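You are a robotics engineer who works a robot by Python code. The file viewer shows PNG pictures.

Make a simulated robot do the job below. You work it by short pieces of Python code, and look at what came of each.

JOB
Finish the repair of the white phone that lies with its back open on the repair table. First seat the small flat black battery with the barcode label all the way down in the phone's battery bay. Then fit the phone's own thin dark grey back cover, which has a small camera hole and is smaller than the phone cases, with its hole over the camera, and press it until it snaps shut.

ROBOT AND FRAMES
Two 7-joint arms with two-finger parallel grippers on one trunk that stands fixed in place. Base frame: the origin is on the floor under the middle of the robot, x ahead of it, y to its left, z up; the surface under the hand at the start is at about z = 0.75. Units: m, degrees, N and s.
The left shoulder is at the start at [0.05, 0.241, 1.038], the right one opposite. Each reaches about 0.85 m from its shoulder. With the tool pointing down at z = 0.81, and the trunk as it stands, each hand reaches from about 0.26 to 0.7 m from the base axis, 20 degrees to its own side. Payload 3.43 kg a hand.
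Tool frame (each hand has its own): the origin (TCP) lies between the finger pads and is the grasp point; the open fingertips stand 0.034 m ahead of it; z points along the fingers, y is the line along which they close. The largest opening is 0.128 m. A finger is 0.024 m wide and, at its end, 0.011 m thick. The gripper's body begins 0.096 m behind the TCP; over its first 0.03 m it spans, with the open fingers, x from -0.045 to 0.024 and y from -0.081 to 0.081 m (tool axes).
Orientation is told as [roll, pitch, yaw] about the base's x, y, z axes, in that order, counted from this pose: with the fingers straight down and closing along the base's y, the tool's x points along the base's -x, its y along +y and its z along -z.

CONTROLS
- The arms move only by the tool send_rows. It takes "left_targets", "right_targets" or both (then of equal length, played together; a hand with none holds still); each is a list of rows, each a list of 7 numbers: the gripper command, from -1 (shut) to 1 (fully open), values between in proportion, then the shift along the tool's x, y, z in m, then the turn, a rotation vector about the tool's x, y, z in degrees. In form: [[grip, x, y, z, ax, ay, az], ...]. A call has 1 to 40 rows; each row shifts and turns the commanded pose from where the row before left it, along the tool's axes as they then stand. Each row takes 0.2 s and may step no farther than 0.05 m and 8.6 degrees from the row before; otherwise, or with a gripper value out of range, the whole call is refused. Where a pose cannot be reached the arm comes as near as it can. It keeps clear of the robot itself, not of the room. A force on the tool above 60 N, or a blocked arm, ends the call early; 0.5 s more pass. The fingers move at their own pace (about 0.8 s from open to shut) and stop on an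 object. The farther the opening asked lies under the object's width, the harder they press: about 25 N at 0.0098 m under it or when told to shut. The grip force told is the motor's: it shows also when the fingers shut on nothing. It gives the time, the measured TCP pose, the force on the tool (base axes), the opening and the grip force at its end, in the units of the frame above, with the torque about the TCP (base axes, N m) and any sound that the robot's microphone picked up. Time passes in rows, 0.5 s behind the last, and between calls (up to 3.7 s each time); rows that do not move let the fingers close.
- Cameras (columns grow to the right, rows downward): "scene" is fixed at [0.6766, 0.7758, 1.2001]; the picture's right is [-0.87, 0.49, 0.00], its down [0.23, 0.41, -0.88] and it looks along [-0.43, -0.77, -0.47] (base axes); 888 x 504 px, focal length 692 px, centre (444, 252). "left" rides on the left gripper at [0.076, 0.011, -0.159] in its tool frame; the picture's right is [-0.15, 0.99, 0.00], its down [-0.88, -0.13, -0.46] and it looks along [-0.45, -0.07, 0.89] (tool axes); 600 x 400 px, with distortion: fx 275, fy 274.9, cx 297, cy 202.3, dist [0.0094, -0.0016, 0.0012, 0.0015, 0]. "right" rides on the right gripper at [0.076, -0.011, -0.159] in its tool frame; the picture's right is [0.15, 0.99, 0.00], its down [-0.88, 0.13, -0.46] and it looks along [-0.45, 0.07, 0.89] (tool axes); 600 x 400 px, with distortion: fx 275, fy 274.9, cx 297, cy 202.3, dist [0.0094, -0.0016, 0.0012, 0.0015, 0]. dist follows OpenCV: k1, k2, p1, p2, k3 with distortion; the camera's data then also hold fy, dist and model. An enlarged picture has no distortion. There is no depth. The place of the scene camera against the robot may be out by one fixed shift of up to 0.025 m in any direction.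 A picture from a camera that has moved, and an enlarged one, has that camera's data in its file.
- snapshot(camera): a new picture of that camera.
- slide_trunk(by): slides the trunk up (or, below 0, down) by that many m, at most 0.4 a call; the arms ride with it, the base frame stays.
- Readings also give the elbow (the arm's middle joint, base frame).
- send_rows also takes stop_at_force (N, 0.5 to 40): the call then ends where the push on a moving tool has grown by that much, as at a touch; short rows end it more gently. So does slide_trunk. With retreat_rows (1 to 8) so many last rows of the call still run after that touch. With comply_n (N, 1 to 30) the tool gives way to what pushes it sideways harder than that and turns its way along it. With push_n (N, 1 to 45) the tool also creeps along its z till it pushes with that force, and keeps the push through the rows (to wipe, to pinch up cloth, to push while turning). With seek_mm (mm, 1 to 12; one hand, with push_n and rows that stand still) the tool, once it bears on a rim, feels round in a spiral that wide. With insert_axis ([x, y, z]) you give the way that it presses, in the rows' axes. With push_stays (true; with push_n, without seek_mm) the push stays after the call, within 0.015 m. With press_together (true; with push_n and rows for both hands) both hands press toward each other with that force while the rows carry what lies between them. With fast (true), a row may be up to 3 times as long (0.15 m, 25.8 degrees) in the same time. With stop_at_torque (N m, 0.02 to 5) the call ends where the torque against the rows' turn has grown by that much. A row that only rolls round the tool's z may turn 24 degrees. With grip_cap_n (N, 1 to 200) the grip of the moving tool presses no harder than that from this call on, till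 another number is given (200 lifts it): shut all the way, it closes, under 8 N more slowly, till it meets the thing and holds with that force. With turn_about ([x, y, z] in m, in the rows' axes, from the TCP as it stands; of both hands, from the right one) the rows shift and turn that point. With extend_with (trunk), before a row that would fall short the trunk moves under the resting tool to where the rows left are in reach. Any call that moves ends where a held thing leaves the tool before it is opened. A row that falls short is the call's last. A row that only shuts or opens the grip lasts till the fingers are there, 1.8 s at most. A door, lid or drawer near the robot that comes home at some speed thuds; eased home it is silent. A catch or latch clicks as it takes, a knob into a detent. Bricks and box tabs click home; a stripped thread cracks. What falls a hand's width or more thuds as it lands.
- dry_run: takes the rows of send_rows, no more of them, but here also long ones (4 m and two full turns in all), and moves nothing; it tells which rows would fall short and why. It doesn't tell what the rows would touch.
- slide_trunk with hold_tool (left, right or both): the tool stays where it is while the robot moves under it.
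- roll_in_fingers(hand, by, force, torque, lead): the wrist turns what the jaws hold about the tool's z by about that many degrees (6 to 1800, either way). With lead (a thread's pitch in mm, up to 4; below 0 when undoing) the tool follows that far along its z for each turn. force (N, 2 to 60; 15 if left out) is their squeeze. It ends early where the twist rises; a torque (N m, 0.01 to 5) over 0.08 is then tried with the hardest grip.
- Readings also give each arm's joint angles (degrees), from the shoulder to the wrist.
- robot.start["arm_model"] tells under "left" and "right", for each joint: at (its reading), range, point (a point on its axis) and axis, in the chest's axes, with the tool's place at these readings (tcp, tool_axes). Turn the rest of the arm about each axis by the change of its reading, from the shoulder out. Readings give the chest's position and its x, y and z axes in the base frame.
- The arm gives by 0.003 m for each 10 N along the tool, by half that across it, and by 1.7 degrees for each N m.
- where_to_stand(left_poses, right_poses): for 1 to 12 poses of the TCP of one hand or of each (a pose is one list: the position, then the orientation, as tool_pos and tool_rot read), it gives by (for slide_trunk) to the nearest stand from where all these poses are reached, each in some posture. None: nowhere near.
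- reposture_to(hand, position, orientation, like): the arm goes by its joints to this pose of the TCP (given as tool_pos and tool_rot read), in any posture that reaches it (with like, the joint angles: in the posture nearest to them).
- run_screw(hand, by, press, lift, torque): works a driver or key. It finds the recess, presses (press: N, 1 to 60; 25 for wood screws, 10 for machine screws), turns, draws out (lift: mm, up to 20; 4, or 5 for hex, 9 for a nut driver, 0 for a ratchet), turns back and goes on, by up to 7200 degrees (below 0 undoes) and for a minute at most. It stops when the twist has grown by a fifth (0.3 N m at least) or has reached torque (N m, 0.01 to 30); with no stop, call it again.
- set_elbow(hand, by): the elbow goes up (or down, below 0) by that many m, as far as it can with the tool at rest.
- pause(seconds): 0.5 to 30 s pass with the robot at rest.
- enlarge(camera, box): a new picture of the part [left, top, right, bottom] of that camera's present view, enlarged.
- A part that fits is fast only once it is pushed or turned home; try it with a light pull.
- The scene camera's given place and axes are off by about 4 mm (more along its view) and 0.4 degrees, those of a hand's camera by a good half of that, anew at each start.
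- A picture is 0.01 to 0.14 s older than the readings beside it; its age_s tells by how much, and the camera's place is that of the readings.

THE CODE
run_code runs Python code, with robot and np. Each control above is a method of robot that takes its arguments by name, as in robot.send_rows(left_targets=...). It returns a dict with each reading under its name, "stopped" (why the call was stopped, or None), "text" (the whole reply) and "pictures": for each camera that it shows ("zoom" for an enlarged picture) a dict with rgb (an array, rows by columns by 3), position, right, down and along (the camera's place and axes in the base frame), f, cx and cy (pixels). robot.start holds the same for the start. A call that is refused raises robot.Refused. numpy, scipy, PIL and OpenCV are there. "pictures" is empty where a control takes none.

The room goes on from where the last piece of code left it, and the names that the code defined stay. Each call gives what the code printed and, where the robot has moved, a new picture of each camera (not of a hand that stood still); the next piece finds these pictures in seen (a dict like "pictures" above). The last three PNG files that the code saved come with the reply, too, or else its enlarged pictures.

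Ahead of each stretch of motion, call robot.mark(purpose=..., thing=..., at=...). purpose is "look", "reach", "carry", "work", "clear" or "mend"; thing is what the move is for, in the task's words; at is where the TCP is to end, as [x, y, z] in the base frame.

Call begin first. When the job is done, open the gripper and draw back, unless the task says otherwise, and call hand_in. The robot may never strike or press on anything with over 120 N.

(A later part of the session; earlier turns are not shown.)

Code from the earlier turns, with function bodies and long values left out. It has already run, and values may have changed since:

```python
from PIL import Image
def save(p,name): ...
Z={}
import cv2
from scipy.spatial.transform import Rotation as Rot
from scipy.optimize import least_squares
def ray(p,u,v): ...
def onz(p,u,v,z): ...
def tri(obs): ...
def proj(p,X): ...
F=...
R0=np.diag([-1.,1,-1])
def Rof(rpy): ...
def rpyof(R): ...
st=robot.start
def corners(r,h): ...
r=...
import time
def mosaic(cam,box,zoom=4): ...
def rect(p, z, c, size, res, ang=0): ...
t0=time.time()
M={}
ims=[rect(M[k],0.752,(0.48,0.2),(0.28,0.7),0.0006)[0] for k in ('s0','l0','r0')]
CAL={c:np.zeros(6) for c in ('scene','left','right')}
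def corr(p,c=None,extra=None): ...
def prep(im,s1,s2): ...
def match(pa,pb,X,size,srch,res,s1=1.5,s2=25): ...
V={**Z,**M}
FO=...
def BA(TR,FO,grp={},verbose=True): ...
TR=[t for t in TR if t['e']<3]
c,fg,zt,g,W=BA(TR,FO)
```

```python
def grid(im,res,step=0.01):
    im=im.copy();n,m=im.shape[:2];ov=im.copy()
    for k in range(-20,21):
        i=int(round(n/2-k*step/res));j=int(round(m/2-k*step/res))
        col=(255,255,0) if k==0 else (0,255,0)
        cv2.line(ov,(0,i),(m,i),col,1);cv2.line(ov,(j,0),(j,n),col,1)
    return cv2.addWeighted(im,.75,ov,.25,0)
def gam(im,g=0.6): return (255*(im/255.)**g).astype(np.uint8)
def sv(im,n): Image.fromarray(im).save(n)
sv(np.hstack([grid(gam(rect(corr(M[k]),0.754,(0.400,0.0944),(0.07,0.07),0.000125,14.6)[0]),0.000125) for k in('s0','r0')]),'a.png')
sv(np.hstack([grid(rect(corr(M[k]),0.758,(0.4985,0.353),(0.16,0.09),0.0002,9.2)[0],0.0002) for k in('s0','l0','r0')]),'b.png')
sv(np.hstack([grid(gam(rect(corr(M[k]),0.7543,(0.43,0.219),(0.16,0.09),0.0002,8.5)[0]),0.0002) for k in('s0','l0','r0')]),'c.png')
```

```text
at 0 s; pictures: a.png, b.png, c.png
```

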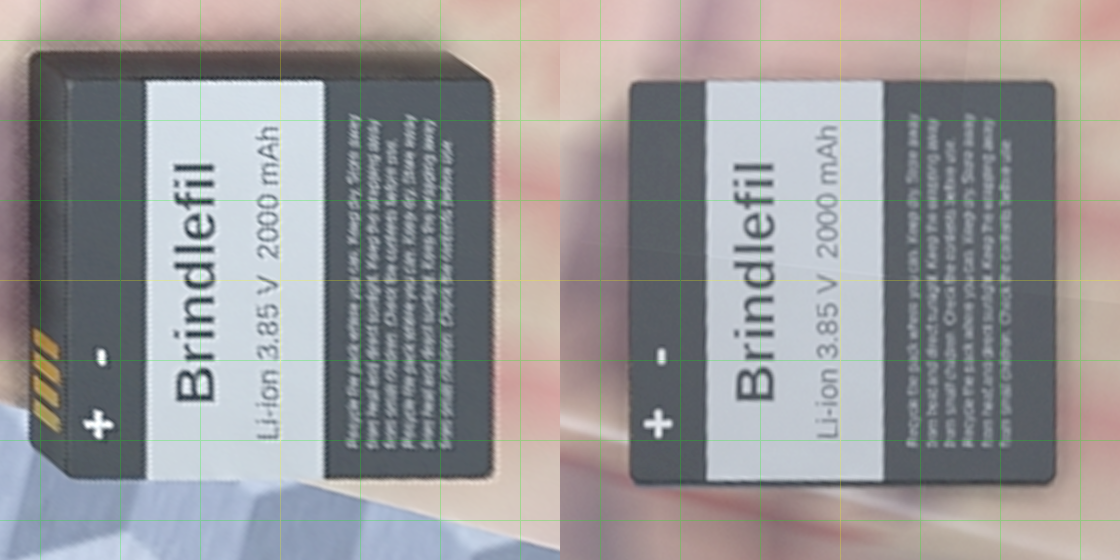

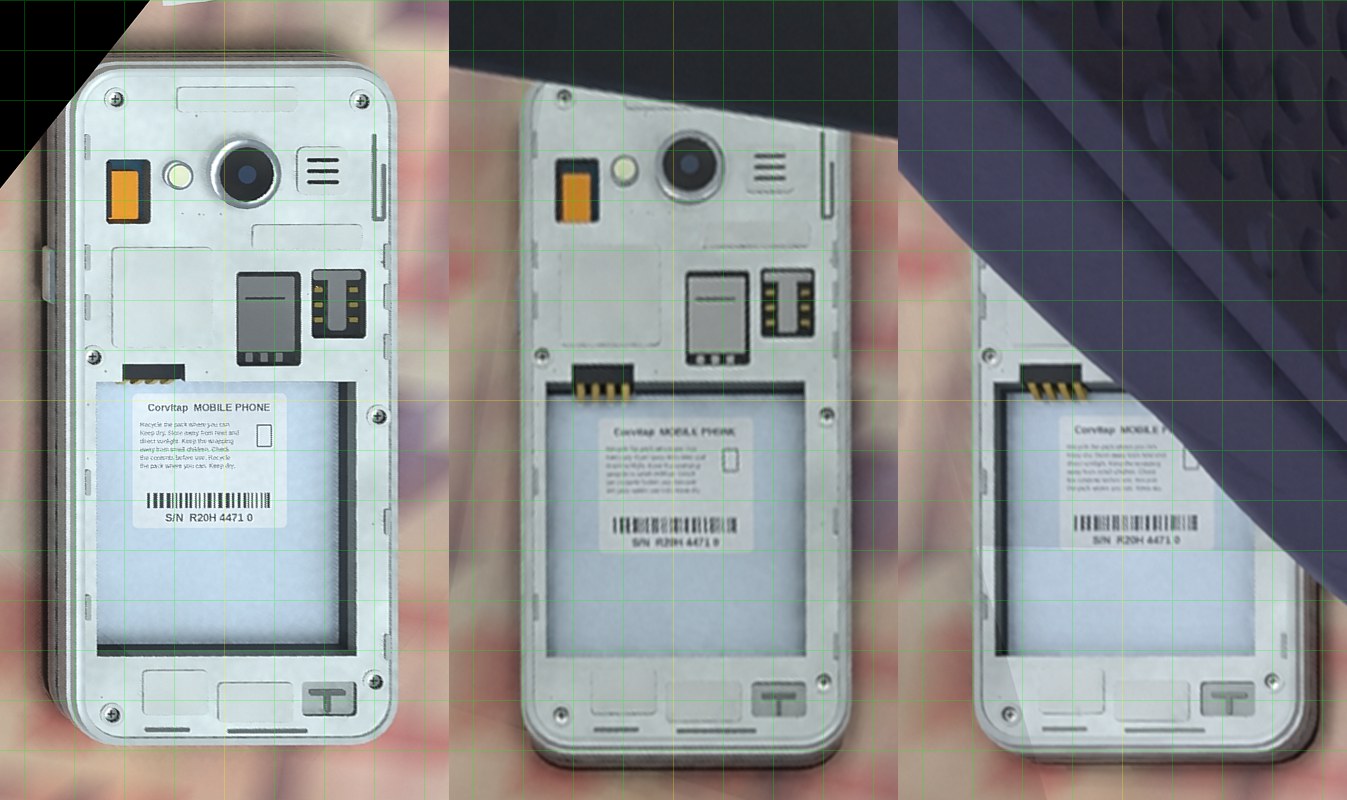

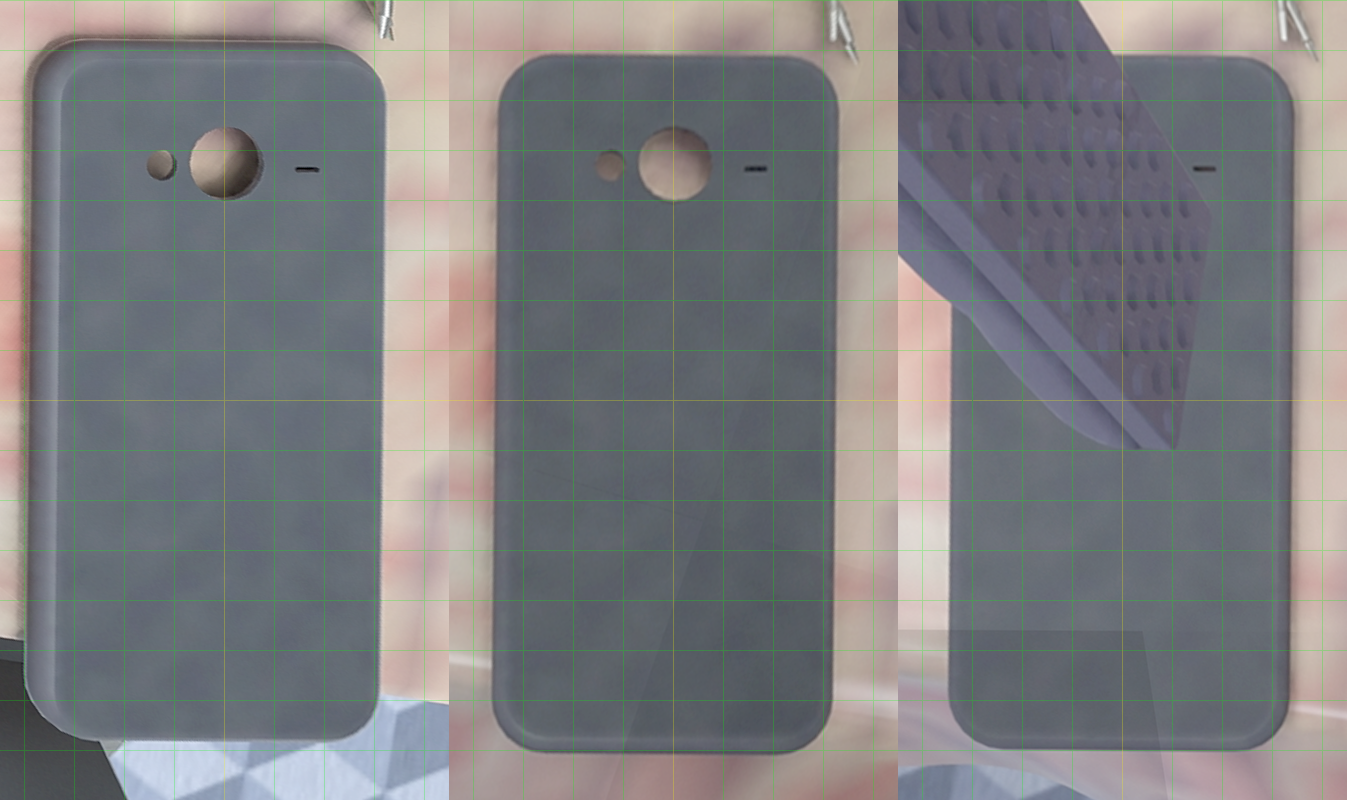

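```python
from scipy.special import comb
last=dict(st)
def pose(h='left',r=None):
    r=r or last; return np.array(r[h+'_tool_pos']),Rof(r[h+'_tool_rot'])
def G(w): return float(np.clip(w/0.064-1,-1,1))
def ease(t,a=.3):
    v=1/(1-a)
    return np.where(t<a,v*t*t/(2*a),np.where(t>1-a,1-v*(1-t)**2/(2*a),v*(t-a/2)))
def curve(p0,Ra,ctrl,Rb,n,rot=(0,1)):
    P=np.array([p0]+list(ctrl));k=len(P)-1;t=np.arange(1,n+1)/n;s=ease(t)
    pos=sum(comb(k,i)*(s**i*(1-s)**(k-i))[:,None]*P[i] for i in range(k+1))
    sr=ease(np.clip((t-rot[0])/(rot[1]-rot[0]),0,1)); rv=Rot.from_matrix(Ra.T@Rb).as_rotvec()
    return [(p,Ra@Rot.from_rotvec(rv*x).as_matrix()) for p,x in zip(pos,sr)]
def torows(p,R,poses,grip):
    rows=[];grip=np.broadcast_to(grip,len(poses))
    for (q,S),g in zip(poses,grip):
        rows.append([float(g)]+(R.T@(q-p)).tolist()+Rot.from_matrix(R.T@S).as_rotvec(degrees=True).tolist());p,R=q,S
    return rows
def send(**k):
    global last
    r=robot.send_rows(**k); last={**last,**r}
    print({a:r.get(a) for a in ('stopped','t','left_tool_pos','left_tool_rot','left_wrist_force','left_ft_torque','left_opening','left_finger_force','left_joint angles')})
    ex={a:b for a,b in r.items() if a not in st}
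    if ex: print(ex)
    return r
p,R=pose();pr,Rr=pose('right')
B=np.array([0.4001,0.0941])
Lrows=torows(p,R,curve(p,R,[[0.33,0.26,0.98],[*B,0.93],[*B,0.812]],Rof([0,0,104.6]),20,(0,.95)),np.linspace(1,G(0.07),20))
Rrows=torows(pr,Rr,curve(pr,Rr,[[0.33,-0.21,1.0]],Rr,11),1)+[[1,0,0,0,0,0,0]]*9
print(robot.dry_run(left_targets=Lrows,right_targets=Rrows)['text'])
print(robot.where_to_stand(left_poses=[[*B,0.785,0,0,104.6],[0.475,0.349,0.79,0,0,9.2],[0.43,0.219,0.785,0,0,8],[0.55,0.36,0.79,0,0,9]])['text'])
```

```text
left hand would fall short: row 15, 16, 17, 19 (row 15: joint 1, 2 at its end (1 is at the shoulder); short by 0.012 m and 3.0 degrees; the last pose is in reach with the trunk moved by 0.15 m; with extend_with the robot looks for a place from which the rows are in reach)
by: 0.1
at 0 s; pictures: scene
```

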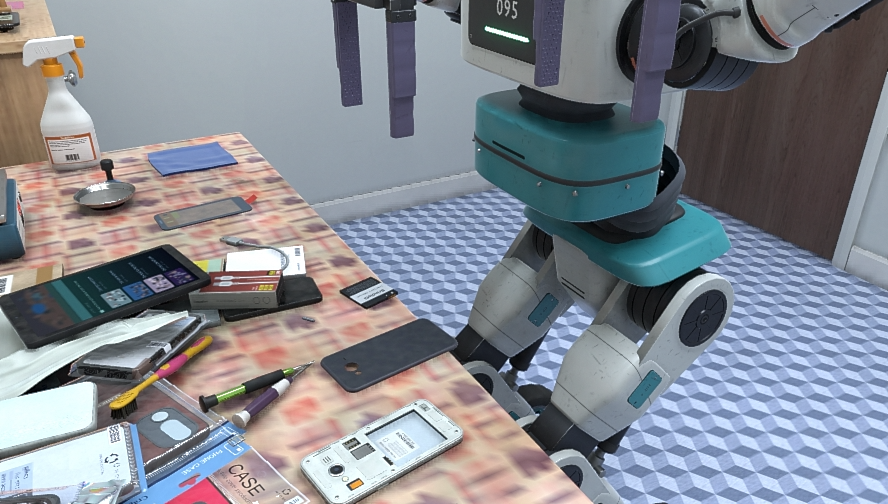

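```python
AM=st['arm_model']
def fk(h,q,full=False):
    m=AM[h];T=np.eye(4);pts=[]
    for i in range(7):
        a=np.array(m['axis'][i]);a=a/np.linalg.norm(a);pt=np.array(m['point'][i]);Ri=Rot.from_rotvec(a*np.radians(q[i]-m['at'][i])).as_matrix()
        pts.append(T[:3,:3]@pt+T[:3,3])
        Ti=np.eye(4);Ti[:3,:3]=Ri;Ti[:3,3]=pt-Ri@pt;T=T@Ti
    P=T[:3,:3]@np.array(m['tcp'])+T[:3,3];Rr=T[:3,:3]@np.array(m['tool_axes']).T
    return (P,Rr,pts) if full else (P,Rr)
def ik(h,P,Rt,cz,q0):
    rg=np.array(AM[h]['range'])
    def f(q):
        p,R=fk(h,q); mg=np.minimum(q-rg[:,0],rg[:,1]-q)
        return np.concatenate([(p+[0,0,cz]-P)*1000,Rot.from_matrix(R.T@Rt).as_rotvec(degrees=True)*5,np.exp(-mg/10)])
    s=least_squares(f,np.clip(q0,rg[:,0]+1,rg[:,1]-1),bounds=(rg[:,0],rg[:,1]),max_nfev=200)
    return s.x,np.linalg.norm(s.fun[:6]),np.minimum(s.x-rg[:,0],rg[:,1]-s.x).min()
for cz in (1.038,1.09,1.14,1.19,1.225):
    print(cz)
    for P,yaw in (([*B,0.785],104.6),([0.475,0.349,0.79],9),([0.43,0.219,0.785],8),([0.555,0.36,0.79],9)):
        o=[]
        for q0 in ([-40,120,0,100,-40,90,-100],[100,30,80,90,60,90,0],[100,30,-80,90,-60,90,0]):
            q,e,mg=ik('left',np.array(P),Rof([0,0,yaw]),cz,np.array(q0,float)); o.append(f"{np.round(q).astype(int)} e{e:.1f} m{mg:.0f}")
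        print('  ',P[:2],' | '.join(o))
```

```text
1.038
   [np.float64(0.4001), np.float64(0.0941)] [-66 147  61 116 -78  64   0] e30.1 m0 | [128 -23 147 136 103  62 172] e204.3 m0 | [ 102   29 -107  111  -84   76    4] e0.0 m33
   [0.475, 0.349] [ -52  132   32   96  -65   62 -142] e0.0 m14 | [123 -18 140  96  55  55 137] e0.0 m5 | [ 102   60 -109   96  -85   82 -137] e0.0 m33
   [0.43, 0.219] [ -58  140   45  110  -73   62 -116] e0.0 m7 | [128 -23 147 102  59  58 138] e64.1 m0 | [ 102   49 -108  110  -86   79 -112] e0.0 m34
   [0.555, 0.36] [ -63  143   36   71  -55   65 -155] e0.0 m3 | [112 -13 132  71  55  65 147] e0.0 m10 | [  97   48 -104   71  -83   83 -148] e0.0 m24
1.09
   [np.float64(0.4001), np.float64(0.0941)] [-66 147  52 118 -83  54   1] e48.3 m0 | [118 -23 147 130 108  63 172] e198.2 m0 | [  93   29 -106  109  -93   75    5] e0.0 m35
   [0.475, 0.349] [ -57  136   27   95  -64   53 -142] e0.0 m9 | [116 -17 139  95  62  51 133] e0.0 m6 | [  92   60 -105   95  -90   77 -136] e0.0 m36
   [0.43, 0.219] [ -62  143   40  109  -76   53 -114] e0.0 m4 | [119 -23 147 100  65  53 134] e62.4 m0 | [  92   49 -105  109  -93   76 -112] e0.0 m35
   [0.555, 0.36] [ -66  147   27   70  -48   56 -158] e1.4 m0 | [106 -13 132  70  59  62 146] e0.0 m10 | [  89   47 -101   70  -87   79 -148] e0.0 m24
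1.14
   [np.float64(0.4001), np.float64(0.0941)] [-66 147  44 119 -87  46   2] e71.4 m0 | [108 -23 147 123 113  62 172] e193.3 m0 | [  84   29 -105  106 -100   74    4] e0.0 m38
   [0.475, 0.349] [ -63  141   23   92  -62   44 -144] e0.0 m3 | [108 -17 139  92  68  48 130] e0.0 m6 | [  83   58 -102   92  -94   73 -137] e0.0 m35
   [0.43, 0.219] [ -66  147   34  107  -79   45 -112] e6.4 m0 | [111 -23 147  97  71  50 132] e58.6 m0 | [  83   48 -103  106 -100   74 -112] e0.0 m38
   [0.555, 0.36] [ -66  147   21   77  -47   45 -158] e25.5 m0 | [ 99 -12 131  67  63  59 145] e0.0 m11 | [  82   45  -99   67  -89   75 -149] e0.0 m23
1.19
   [np.float64(0.4001), np.float64(0.0941)] [-66 147  37 120 -91  38   3] e99.6 m0 | [ 99 -23 147 115 118  61 172] e187.9 m0 | [  75   28 -104  102 -108   73    3] e0.0 m42
   [0.475, 0.349] [ -66  147   14   91  -53   32 -148] e12.2 m0 | [100 -17 138  88  74  47 129] e0.0 m6 | [  76   56 -100   88  -97   68 -137] e0.0 m35
   [0.43, 0.219] [ -66  147   27  109  -82   35 -111] e38.9 m0 | [103 -23 147  93  75  46 131] e52.5 m0 | [  74   46 -100  102 -106   71 -113] e0.0 m42
   [0.555, 0.36] [ -66  147   16   82  -47   36 -157] e55.3 m0 | [ 91 -11 129  62  68  57 145] e0.0 m12 | [  77   43  -99   62  -90   69 -151] e0.0 m21
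1.225
   [np.float64(0.4001), np.float64(0.0941)] [-66 147  33 120 -94  33   3] e121.9 m0 | [ 92 -23 147 109 122  59 172] e183.3 m0 | [  70   27 -102   98 -112   72    1] e0.0 m43
   [0.475, 0.349] [ -66  147   11   94  -55   26 -146] e39.1 m0 | [ 94 -16 137  84  78  45 128] e0.0 m7 | [  72   54 -101   84  -99   64 -138] e0.0 m34
   [0.43, 0.219] [ -66  147   23  110  -85   29 -110] e64.5 m0 | [ 98 -23 147  89  78  43 132] e46.6 m0 | [  68   45  -99   98 -110   69 -114] e0.0 m46
   [0.555, 0.36] [ -66  147   13   85  -47   30 -156] e79.1 m0 | [ 85 -10 128  57  71  56 147] e0.0 m13 | [  73   40  -99   57  -90   66 -153] e0.0 m19
at 0 s; pictures: none, as the robot has not moved
```

```python
qb,e,mg=ik('left',np.array([*B,0.85]),Rof([0,0,104.6]),1.038,np.array([102,29,-107,111,-84,76,4.]))
print(qb,e,mg)
qa=np.array(st['left_joint angles'])
for s in np.linspace(0,1,11):
    P,Rr_,pts=fk('left',qa+(qb-qa)*s,True); print(round(s,1),P+[0,0,1.038],rpyof(Rr_).round(0),pts[3]+[0,0,1.038])
Rrows=torows(pr,Rr,curve(pr,Rr,[[0.34,-0.24,1.0]],Rr,10),1)
print(robot.dry_run(right_targets=Rrows)['text'])
```

```text
[ 113.5958   28.9689 -108.1468  109.988   -72.453    77.5973    0.3969] 2.9845250431353504e-05 34.011986246925005
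0.0 [0.242  0.2836 1.0469] [-0. -0.  0.] [0.0381 0.4947 1.217 ]
0.1 [0.2604 0.3041 1.0361] [-11.   1.  19.] [0.024  0.5223 1.1675]
0.2 [0.2813 0.3113 1.0177] [-20.   8.  34.] [0.028  0.5411 1.1158]
0.3 [0.3053 0.3015 0.9959] [-24.  18.  45.] [0.0499 0.5502 1.0686]
0.4 [0.3298 0.2741 0.9747] [-23.  29.  54.] [0.0866 0.5495 1.0319]
0.5 [0.3507 0.2325 0.956 ] [-16.  36.  63.] [0.1335 0.5391 1.0106]
0.6 [0.3644 0.1834 0.9388] [-6. 38. 73.] [0.1842 0.5195 1.007 ]
0.7 [0.3706 0.1361 0.9198] [ 4. 34. 82.] [0.2325 0.4919 1.0215]
0.8 [0.3733 0.1004 0.8968] [ 9. 24. 89.] [0.2723 0.4576 1.0521]
0.9 [0.3805 0.0847 0.871 ] [ 8. 12. 96.] [0.2989 0.4181 1.0948]
1.0 [0.4001 0.0941 0.85  ] [  0.  -0. 105.] [0.3093 0.3748 1.1445]
every row is in reach
at 0 s; pictures: scene
```

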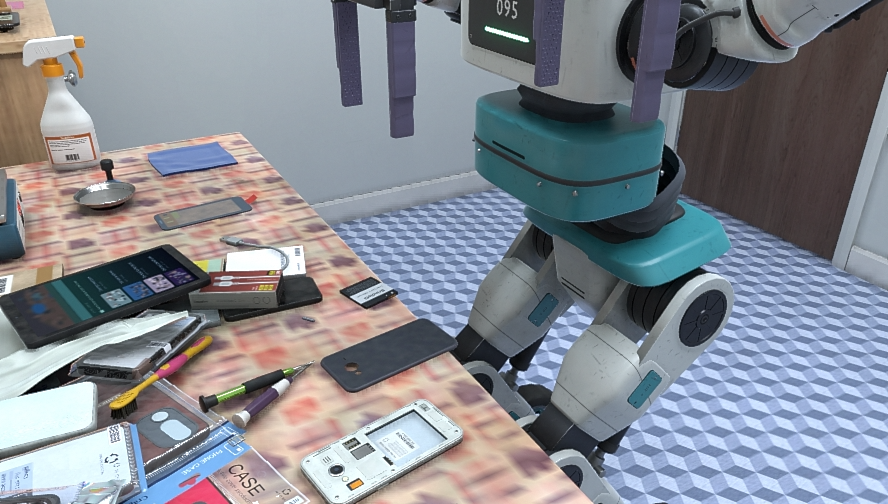

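```python
robot.mark(purpose='clear',thing='room over the battery for the left hand',at=[0.35,-0.22,1.0])
r=send(right_targets=torows(pr,Rr,curve(pr,Rr,[[0.35,-0.22,1.0]],Rr,9),1))
robot.mark(purpose='reach',thing='small flat black battery',at=[*B.tolist(),0.85])
r=robot.reposture_to(hand='left',position=[*B.tolist(),0.85],orientation=[0,0,104.6],like=qb.tolist()); last={**last,**r}; print(r['text'])
```

```text
{'stopped': None, 't': 2.2, 'left_tool_pos': [0.2415, 0.2837, 1.0465], 'left_tool_rot': [0.0, -0.1, 0.1], 'left_wrist_force': [-0.3, 0.0, 0.1], 'left_ft_torque': [0.06, 0.02, 0.0], 'left_opening': 0.1279, 'left_finger_force': 0.1, 'left_joint angles': [9.1, 123.1, 34.0, 125.6, -37.3, 99.7, -131.6]}
{"right joints allow a turn about the tool's z of": [310.0, -60.0]}
Traceback (most recent call last):
  File "code13", line 5, in <module>
    r=robot.reposture_to(hand='left',position=[*B.tolist(),0.85],orientation=[0,0,104.6],like=qb.tolist()); last={**last,**r}; print(r['text'])
Refused: it found no way there; nothing moved
at 2 s; pictures: scene, right
```

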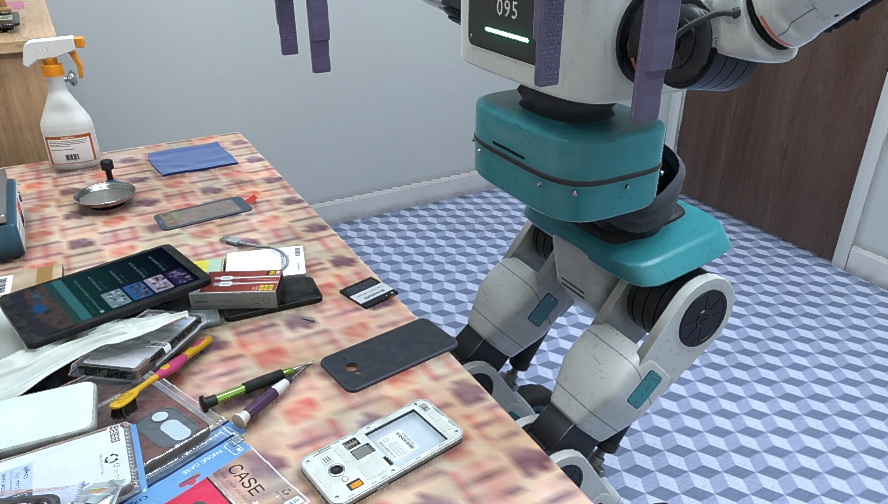

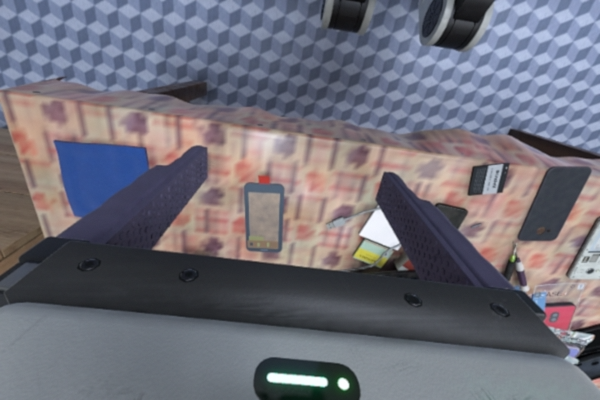

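```python
p,R=pose()
n=26
ps=[]
for s in ease(np.arange(1,n+1)/n,.15):
    P,Rr_=fk('left',qa+(qb-qa)*s); ps.append((P+[0,0,1.038],Rr_))
ps+= [(np.array([*B,z]),Rof([0,0,104.6])) for z in (.82,.785)]
print(robot.dry_run(left_targets=torows(p,R,ps,1))['text'])
print(robot.dry_run(left_targets=Lrows)['text'])
for z in (.95,.9,.85,.785):
    print(z,robot.dry_run(left_targets=torows(p,R,curve(p,R,[[*B,z]],Rof([0,0,104.6]),20),1))['text'], robot.where_to_stand(left_poses=[[*B,z,0,0,104.6]])['text'])
for P in ([0.475,0.349,0.79,0,0,9.2],[0.43,0.219,0.785,0,0,8],[0.55,0.36,0.79,0,0,9]): print(robot.where_to_stand(left_poses=[P])['text'])
```

```text
left hand would fall short: row 24, 25, 26, 27, 28 (row 24: joint 1, 2 at its end (1 is at the shoulder); short by 0.009 m and 5.0 degrees; another posture of the arm reaches the last pose; with extend_with the robot looks for a place from which the rows are in reach)
left hand would fall short: row 15, 16, 17, 19 (row 15: joint 1, 2 at its end (1 is at the shoulder); short by 0.012 m and 3.0 degrees; another posture of the arm reaches the last pose; with extend_with the robot looks for a place from which the rows are in reach)
0.95 left hand would fall short: row 17, 18 (row 17: joint 1, 2 at its end (1 is at the shoulder); short by 0.012 m and 4.0 degrees; another posture of the arm reaches the last pose; with extend_with the robot looks for a place from which the rows are in reach) by: 0.0
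0.9 left hand would fall short: row 17, 18, 20 (row 17: joint 1, 2 at its end (1 is at the shoulder); short by 0.007 m and 2.0 degrees; another posture of the arm reaches the last pose; with extend_with the robot looks for a place from which the rows are in reach) by: 0.0
0.85 left hand would fall short: row 17, 18, 20 (row 17: joint 1, 2 at its end (1 is at the shoulder); short by 0.009 m and 2.0 degrees; another posture of the arm reaches the last pose; with extend_with the robot looks for a place from which the rows are in reach) by: 0.0
0.785 left hand would fall short: row 16, 17, 18, 19 (row 16: joint 1, 2 at its end (1 is at the shoulder); short by 0.011 m and 3.0 degrees; another posture of the arm reaches the last pose; with extend_with the robot looks for a place from which the rows are in reach) by: 0.0
by: 0.0
by: 0.0
by: 0.0
at 2 s; pictures: scene
```

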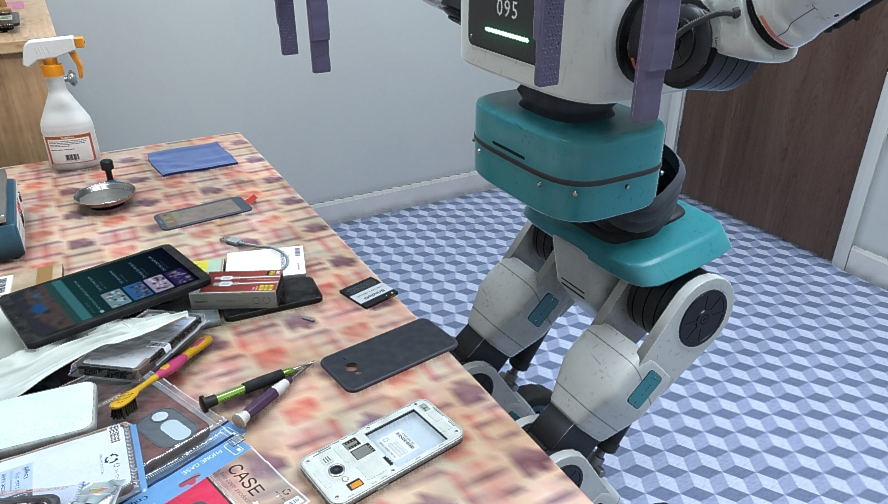

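```python
for z in (0.88,0.91,0.94,0.98):
    qb,e,mg=ik('left',np.array([*B,z]),Rof([0,0,104.6]),1.038,np.array([102,29,-107,111,-84,76,4.]))
    try:
        robot.mark(purpose='reach',thing='small flat black battery',at=[*B.tolist(),z])
        r=robot.reposture_to(hand='left',position=[*B.tolist(),z],orientation=[0,0,104.6],like=qb.tolist()); last={**last,**r}; print(z,r['text']); break
    except robot.Refused as ex: print(z,ex)
```

```text
0.88 it found no way there; nothing moved
0.91 it found no way there; nothing moved
0.94 it found no way there; nothing moved
0.98 it found no way there; nothing moved
at 2 s; pictures: scene
```

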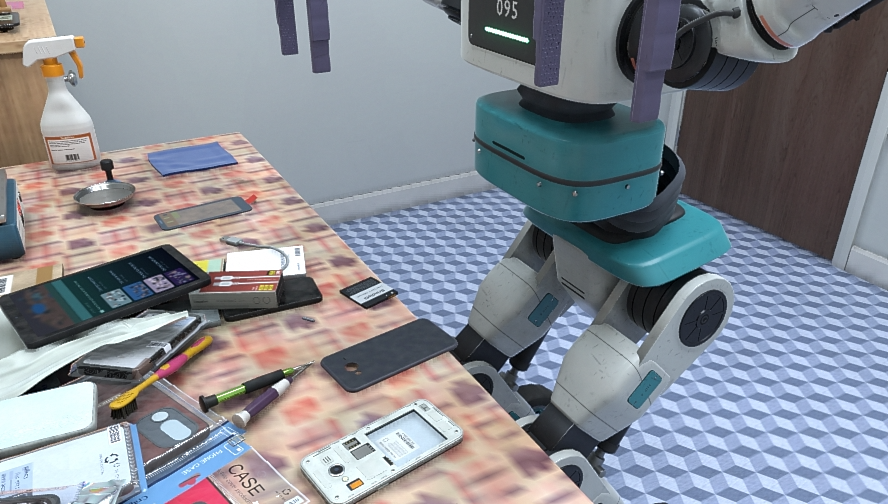

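```python
done=False
for P,yaw in (([0.40,0.12,0.90],90),([0.39,0.15,0.92],75),([0.38,0.19,0.95],55),([0.35,0.23,0.99],35),([0.31,0.26,1.02],20)):
    qb,e,mg=ik('left',np.array(P),Rof([0,0,yaw]),1.038,np.array([102,49,-107,111,-84,76,-50.]))
    try:
        robot.mark(purpose='reach',thing='small flat black battery',at=P)
        r=robot.reposture_to(hand='left',position=P,orientation=[0,0,yaw],like=qb.tolist()); last={**last,**r}; print(P,r['text']); break
    except robot.Refused as ex: print(P,qb.round(),ex)
```

```text
[0.4, 0.12, 0.9] [ 123.   33. -110.  110.  -65.   80.  -20.] it found no way there; nothing moved
[0.39, 0.15, 0.92] [ 127.   38. -111.  113.  -62.   83.  -38.] it found no way there; nothing moved
[0.38, 0.19, 0.95] [ 134.   45. -114.  114.  -59.   87.  -63.] it found no way there; nothing moved
[0.35, 0.23, 0.99] t: 7.0
left_tool_pos: [0.3504, 0.2304, 0.9894]
left_tool_rot: [0.0, 0.0, 35.0]
left_wrist_force: [0.6, -0.2, 0.1]
left_ft_torque: [0.0, -0.01, -0.02]
left_opening: 0.1279
left_finger_force: 0.1
left_joint angles: [139.6, 53.2, -111.1, 116.8, -56.0, 95.3, -85.4]
left_elbow: [0.1801, 0.4762, 1.1863]
right_tool_pos: [0.3519, -0.2184, 0.9992]
right_tool_rot: [0.0, -0.1, 0.0]
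right_wrist_force: [0.4, 0.9, 0.7]
right_ft_torque: [-0.01, 0.0, -0.02]
right_opening: 0.1279
right_finger_force: 0.1
right_joint angles: [118.8, 52.7, -84.9, 115.1, -61.3, 107.0, -112.4]
right_elbow: [0.2292, -0.4736, 1.1415]
trunk travel left (down, up): [-0.209, 0.192]
chest position: [-0.0002, -0.0003, 1.0384]
chest axes: [[1.0, 0.0, 0.0], [0.0, 1.0, 0.0001], [0.0, -0.0001, 1.0]]
at 7 s; pictures: scene, left
```

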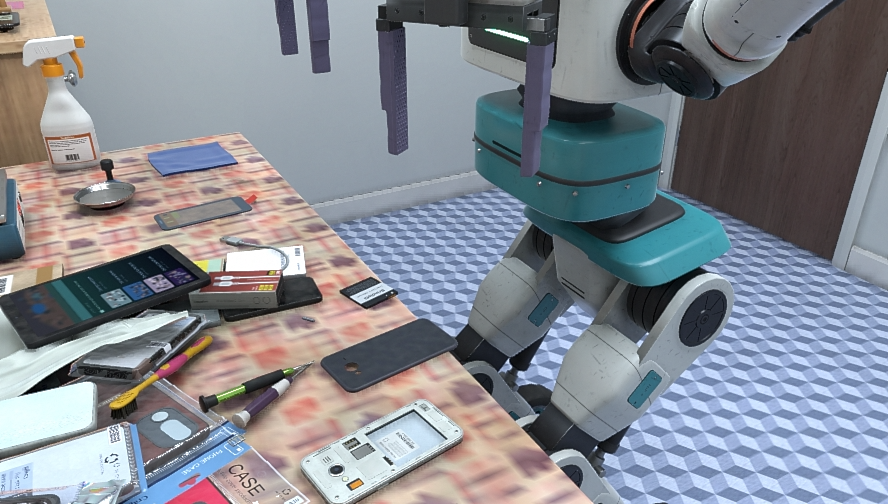

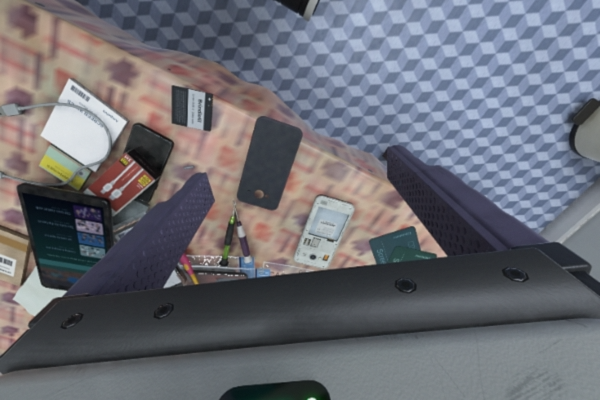

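```python
RD={'l0':st,'r0':st}
M['l1']=mosaic('left',[30,70,440,280],5);RD['l1']=dict(last)
M['r1']=mosaic('right',[340,140,600,290],5);RD['r1']=dict(last)
M['sf1']=mosaic('scene',[370,110,570,194],6);RD['sf1']=dict(last)
p,R=pose()
tgt=[*B,0.802]
rows=torows(p,R,curve(p,R,[[0.39,0.12,0.95],[*B,0.89],tgt],Rof([0,0,104.6]),16,(0,.9)),np.linspace(1,G(0.066),16))
d=robot.dry_run(left_targets=rows+[[0,0,0,.018,0,0,0]])['text'];print(d)
if d.startswith('every'):
    robot.mark(purpose='reach',thing='small flat black battery',at=[*B.tolist(),0.785])
    r=send(left_targets=rows)
    M['l2']=mosaic('left',[130,60,600,290],4);RD['l2']=dict(last)
    M['s2']=mosaic('scene',[300,220,448,330],6);RD['s2']=dict(last)
    sv(M['s2']['rgb'],'a.png');sv(M['l2']['rgb'],'b.png');sv(M['sf1']['rgb'],'c.png')
```

```text
every row is in reach
{'stopped': None, 't': 10.7, 'left_tool_pos': [0.3986, 0.0932, 0.8031], 'left_tool_rot': [0.1, -0.1, 104.4], 'left_wrist_force': [-0.4, 0.1, 0.4], 'left_ft_torque': [0.01, 0.05, -0.04], 'left_opening': 0.066, 'left_finger_force': 0.0, 'left_joint angles': [123.9, 19.8, -129.1, 110.7, -64.8, 57.7, -3.3]}
{"left joints allow a turn about the tool's z of": [170.0, -190.0]}
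at 11 s; pictures: scene, left, a.png, b.png, c.png
```

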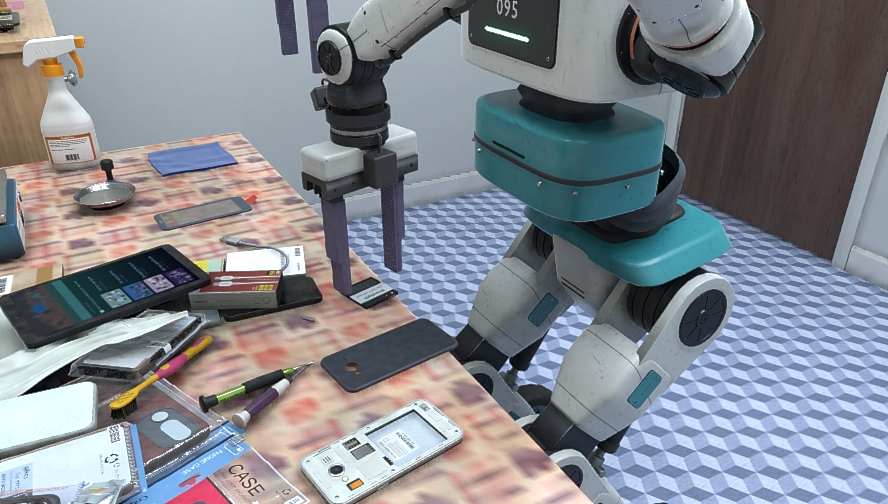

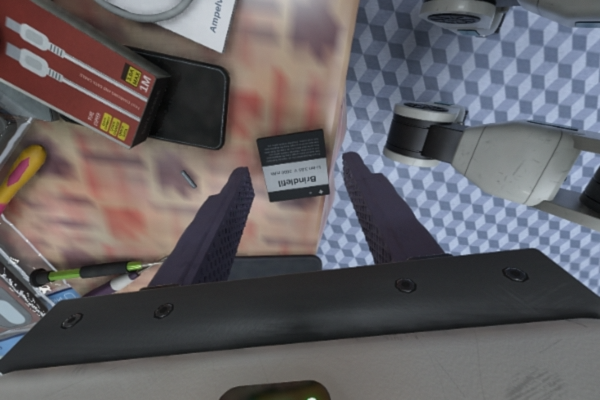

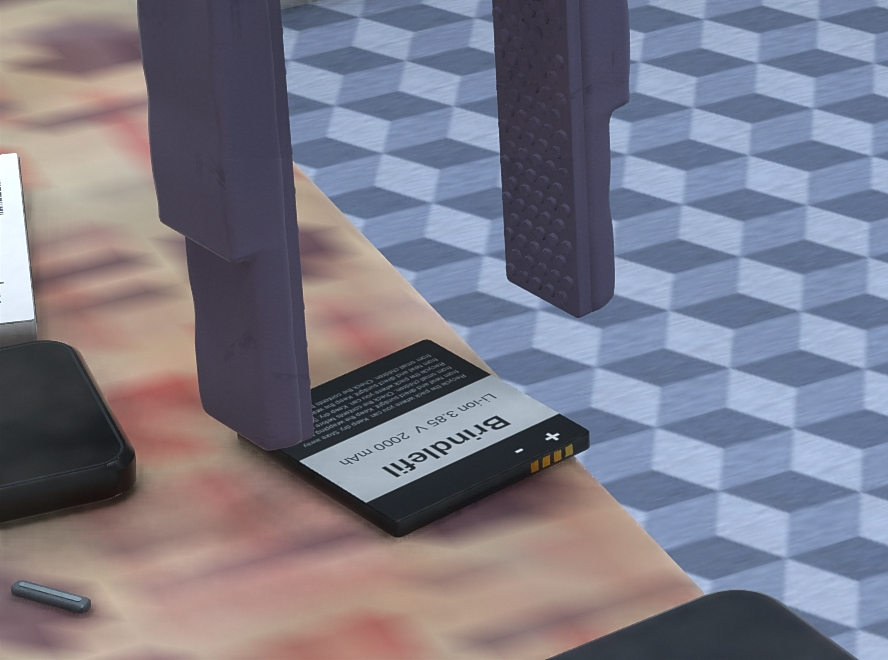

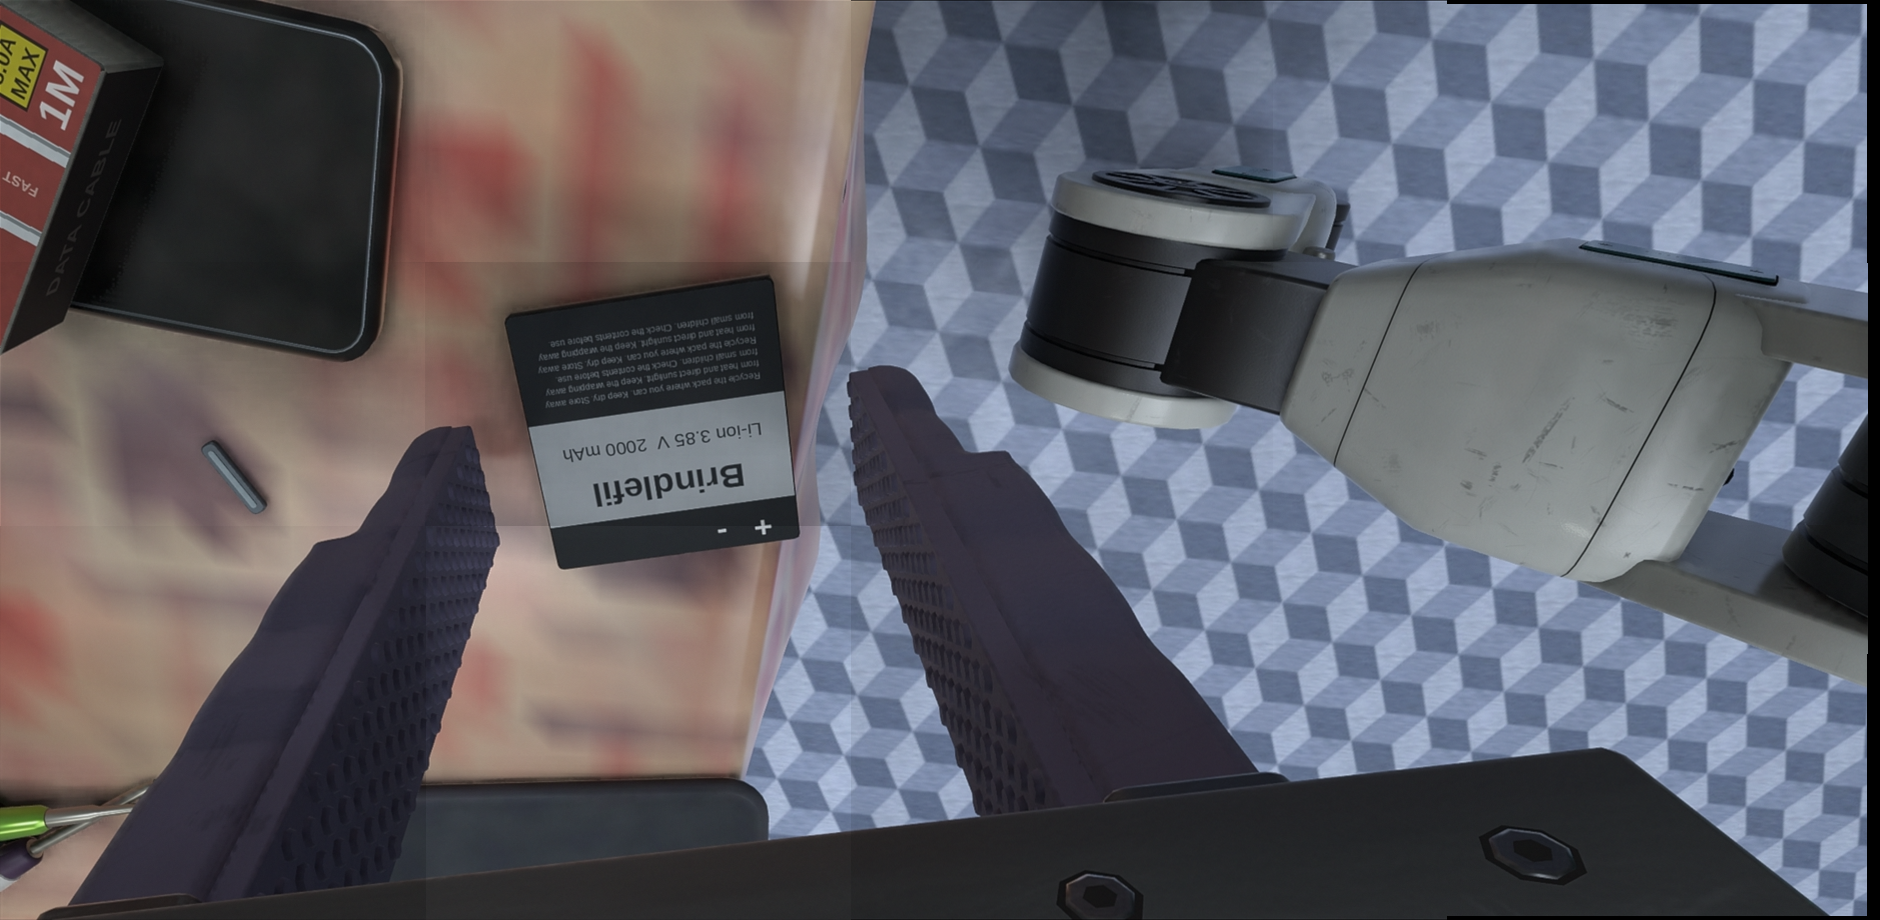

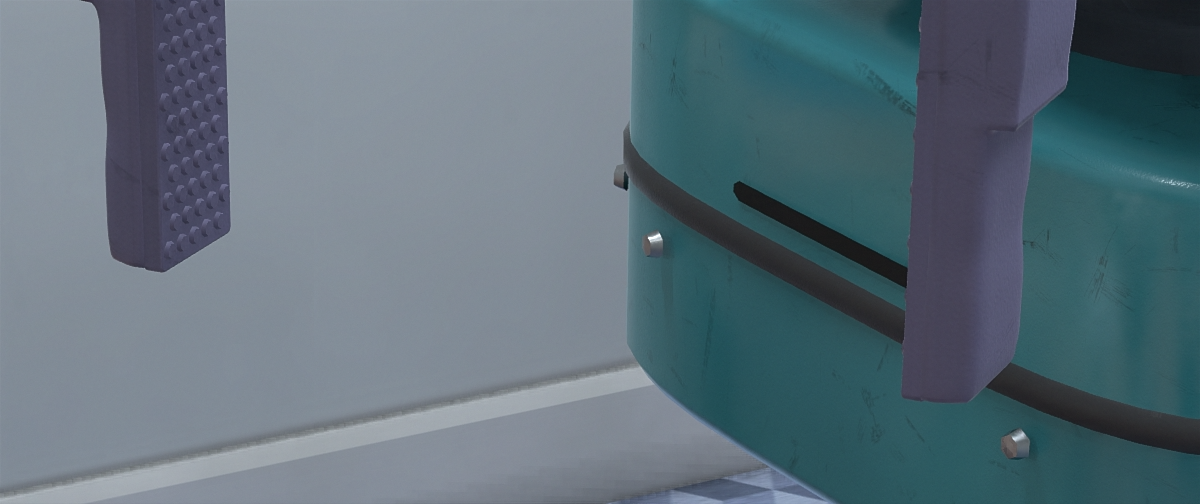

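```python
V={**Z,**M}
def addtracks(pts,ref,others,size,srch,res,kind,thr,s1=1.5,s2=25):
    out=[];W={n:corr(V[n],extra=g.get(n)) for n in [ref]+list(others)}
    for nm,X in pts:
        X=np.array(X,float);obs={ref:proj(W[ref],X)[0]}
        for o in others:
            m=match(W[ref],W[o],X,size,srch,res,s1,s2)
            if m and m[1]>thr: obs[o]=m[0]
        if len(obs)>1:
            t=dict(kind=kind,X=X,obs=obs)
            if nm: t['name']=nm
            out.append(t)
    return out
def loc(c,ang,a,b,z):
    t=np.radians(ang); return np.array([c[0]+a*np.cos(t)-b*np.sin(t),c[1]+a*np.sin(t)+b*np.cos(t),z])
oth=['l0','r0','l1','r1','l2']
T2=addtracks([(None,[x,y,0.75]) for x in np.arange(0.395,0.56,0.022) for y in np.arange(-0.05,0.46,0.022)],'s0',oth,0.028,0.004,0.0004,'table',0.9,1.5,12)
T2+=addtracks([('B%d'%i,loc(B,104.6,a,b,0.754)) for i,(a,b) in enumerate([(.0225,.0175),(.011,.009),(.011,-.009),(.002,.013),(.002,-.013),(-.014,0)])],'r0',['s0','l0','l1','r1','l2'],0.009,0.003,0.00012,'free',0.7,2,12)
PH=(0.4985,0.353)
T2+=addtracks([('P%d'%i,loc(PH,9.2,a,b,0.758)) for i,(a,b) in enumerate([(.042,.0195),(.0195,-.0225),(.016,-.009),(-.0595,-.021),(.046,-.02),(-.063,.0215),(.009,.025)])],'s0',oth,0.012,0.003,0.00015,'free',0.7,2,12)
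T2+=[t for t in TR if 'name' in t]
FO2=FO+[('s2','left',RD['s2'],1,1,(506,279)),('s2','left',RD['s2'],-1,1,(579,319)),('s2','left',RD['s2'],-1,-1,(313,443)),
 ('sf1','left',RD['sf1'],-1,-1,(163,273)),('sf1','left',RD['sf1'],1,-1,(231,231)),('sf1','left',RD['sf1'],-1,1,(902,399)),
 ('l2','left',RD['l2'],1,-1,(470,426)),('l2','left',RD['l2'],-1,-1,(498,543)),('l2','left',RD['l2'],1,1,(850,371))]
grp={'l1':'l1','r1':'r1','l2':'l2',**{n:'l0' for n in ('l0','lp','lph')},**{n:'r0' for n in ('r0','rb','rc','rph')}}
print(len(T2))
c,fg,zt,g,W=BA(T2,FO2,grp)
T2=[t for t in T2 if t['e']<2.5]
c,fg,zt,g,W=BA(T2,FO2,grp);CAL.update(c)
for t in T2:
    if 'name' in t: print(t['name'],t['Xs'],round(t['e'],1),list(t['obs']))
```

```text
89
scene [3.0018 8.6923 5.7487] [ 0.1524 -0.0184  0.1731] sd [1.05   1.2564 1.0732]
left [ 0.6971 -0.2465  6.0013] [ 0.0837 -0.1543 -0.1263] sd [0.3459 0.6437 1.1295]
right [2.2022 0.5486 0.8354] [-0.0642 -0.2114  0.3033] sd [0.318  0.6321 1.12  ]
finger [-0.0729  1.1778 -0.6754] table 0.7494733270581477 0.0012023297861447466
finger res [0.4227 0.2822 0.0689 0.3637 0.253  0.591  2.0503 0.424  1.5745 1.0556 0.2743 0.8256 0.4923 0.4631 0.3409 0.4718 1.9651 1.1036 0.7861 0.5202 2.3072
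 2.5015 4.0105]
l0 [-0.0717 -0.1655 -0.0873] [ 0.0393 -0.0208  0.0267]
l1 [-0.679   0.4479 -0.4218] [-0.0718 -0.0253 -0.0707]
l2 [ 0.2802 -0.12    1.4772] [0.0164 0.0135 0.0292]
r0 [-0.5297  0.0282 -0.0753] [ 0.0014 -0.0184 -0.0386]
r1 [ 0.7918  0.493  -0.051 ] [-0.0321  0.006   0.0591]
res pct [0.3835 0.6998 3.4282 4.9312]
scene [2.8157 9.104  5.6467] [ 0.1718 -0.0032  0.1567] sd [1.0509 1.1935 1.0587]
left [ 0.6762 -0.368   6.1446] [ 0.07   -0.1484 -0.1306] sd [0.3511 0.6273 1.0638]
right [2.2551 0.5488 0.9092] [-0.047  -0.2234  0.3043] sd [0.3259 0.6034 1.0573]
finger [-0.0675  1.1853 -0.5286] table 0.7491734366624223 0.0011221980491292213
finger res [0.3525 0.2006 0.1441 0.429  0.3524 0.6084 2.0682 0.3814 1.574  1.0208 0.2939 0.8212 0.519  0.51   0.3042 0.4245 2.0487 1.0194 0.7297 0.57   2.2977
 2.5235 3.997 ]
l0 [-0.0845 -0.1692 -0.0667] [ 0.0528 -0.0208  0.0263]
l1 [-0.6     0.3859 -0.3878] [-0.0677 -0.0339 -0.0667]
l2 [ 0.3064 -0.1201  1.3872] [0.0088 0.0221 0.0275]
r0 [-0.4009  0.0186 -0.0548] [ 0.002  -0.0268 -0.0394]
r1 [ 0.6943  0.4838 -0.0933] [-0.03    0.0149  0.0617]
res pct [0.3502 0.6212 1.707  2.3428]
B0 [0.377  0.1106 0.7532] 0.4 ['r0', 's0', 'l0', 'l1', 'r1', 'l2']
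B1 [0.3881 0.1015 0.7533] 0.3 ['r0', 's0', 'l0', 'l1', 'r1', 'l2']
B2 [0.4056 0.106  0.7533] 0.2 ['r0', 's0', 'l0', 'l1', 'r1', 'l2']
B3 [0.3865 0.0918 0.7533] 0.2 ['r0', 's0', 'l1', 'r1', 'l2']
B4 [0.4118 0.0983 0.7533] 0.2 ['r0', 's0', 'l0', 'l1', 'r1', 'l2']
B5 [0.4032 0.0795 0.7533] 0.3 ['r0', 's0', 'l1', 'r1', 'l2']
P0 [0.5366 0.3781 0.7572] 0.2 ['s0', 'l0', 'l1']
P1 [0.5209 0.333  0.7571] 0.4 ['s0', 'l0', 'r1']
P2 [0.5154 0.3458 0.7571] 0.2 ['s0', 'l0', 'l1']
P4 [0.5471 0.3404 0.7578] 0.3 ['s0', 'l0', 'l1', 'r1']
P5 [0.4329 0.364  0.758 ] 0.4 ['s0', 'l0', 'r0', 'l1']
s_nr [0.4475 0.3138 0.7574] 0.5 ['ph', 'lph', 'rph']
s_nl [0.4324 0.3646 0.7572] 0.5 ['ph', 'lph', 'rph']
s_ml [0.5027 0.3797 0.7574] 0.4 ['ph', 'lph', 'rph']
s_mr [0.5    0.3215 0.7574] 0.1 ['ph', 'lph']
s_fl [0.5543 0.3836 0.7574] 0.1 ['ph', 'lph']
cam [0.544  0.3566 0.7588] 0.2 ['ph', 'lph']
b_nr [0.4519 0.3179 0.7571] 0.8 ['ph', 'lph', 'rph']
b_nl [0.4436 0.3695 0.7573] 0.1 ['ph', 'lph', 'rph']
b_fr [0.5061 0.3272 0.7569] 0.2 ['ph', 'lph']
bat1 [0.3816 0.0612 0.753 ] 0.5 ['bt', 'rb']
bat2 [0.3685 0.1129 0.7534] 0.5 ['bt', 'rb']
bat3 [0.4171 0.1256 0.7533] 0.3 ['bt', 'rb']
bat4 [0.4307 0.074  0.7533] 0.6 ['bt', 'rb']
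lab1 [0.3766 0.0823 0.7531] 0.2 ['bt', 'rb']
lab2 [0.3711 0.1035 0.7533] 0.3 ['bt', 'rb']
lab3 [0.4196 0.1161 0.7535] 0.3 ['bt', 'rb']
lab4 [0.4251 0.0948 0.7533] 0.2 ['bt', 'rb']
hole [0.4765 0.2254 0.7537] 0.4 ['cv', 'lp']
slot [0.4779 0.2091 0.7539] 0.7 ['cv', 'lp', 'rc']
at 11 s; pictures: none, as the robot has not moved
```

```python
for k in ('l0','l1','l2'):
    p,R=pose('left',RD[k]); print(k,R.T@(M[k]['position']-p),R.T@M[k]['along'],R.T@M[k]['right'])
s2=corr(M['s2']);l2=W['l2']
p,R=pose()
for a,b in (((506,279),(850,371)),((313,443),(498,543))):
    X,e=tri([(s2,*a),(l2,*b)]);print(X,e,R.T@(X-p))
sv(np.hstack([grid(gam(rect(W[k],0.7533,(0.3995,0.0934),(0.07,0.07),0.000125,104.6)[0]),0.000125) for k in('s0','l2')]),'a.png')
z=robot.enlarge(camera='left',box=[225,135,375,215])['pictures']['zoom'];z['cam']='left';im=gam(z['rgb'])
for u,v in proj(corr(z),corners(last,'left')): cv2.circle(im,(int(round(u)),int(round(v))),3,(0,255,0),1)
sv(cv2.resize(im,None,fx=2,fy=2),'b.png')
print(robot.snapshot(camera='left')['text'])
```

```text
l0 [ 0.0753  0.0111 -0.1601] [-0.4525 -0.0666  0.8893] [-0.1463  0.9892 -0.0003]
l1 [ 0.0772  0.012  -0.1586] [-0.4522 -0.0685  0.8893] [-0.1491  0.9889  0.0004]
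l2 [ 0.0774  0.0113 -0.1607] [-0.4546 -0.0655  0.8883] [-0.1446  0.9895 -0.001 ]
[0.368  0.0722 0.769 ] [0.0001 0.0001] [0.0128 0.0348 0.0341]
[0.4284 0.1129 0.7681] [0.0001 0.0001] [-0.0116 -0.0338  0.0349]
taken
at 11 s; pictures: a.png, b.png
```

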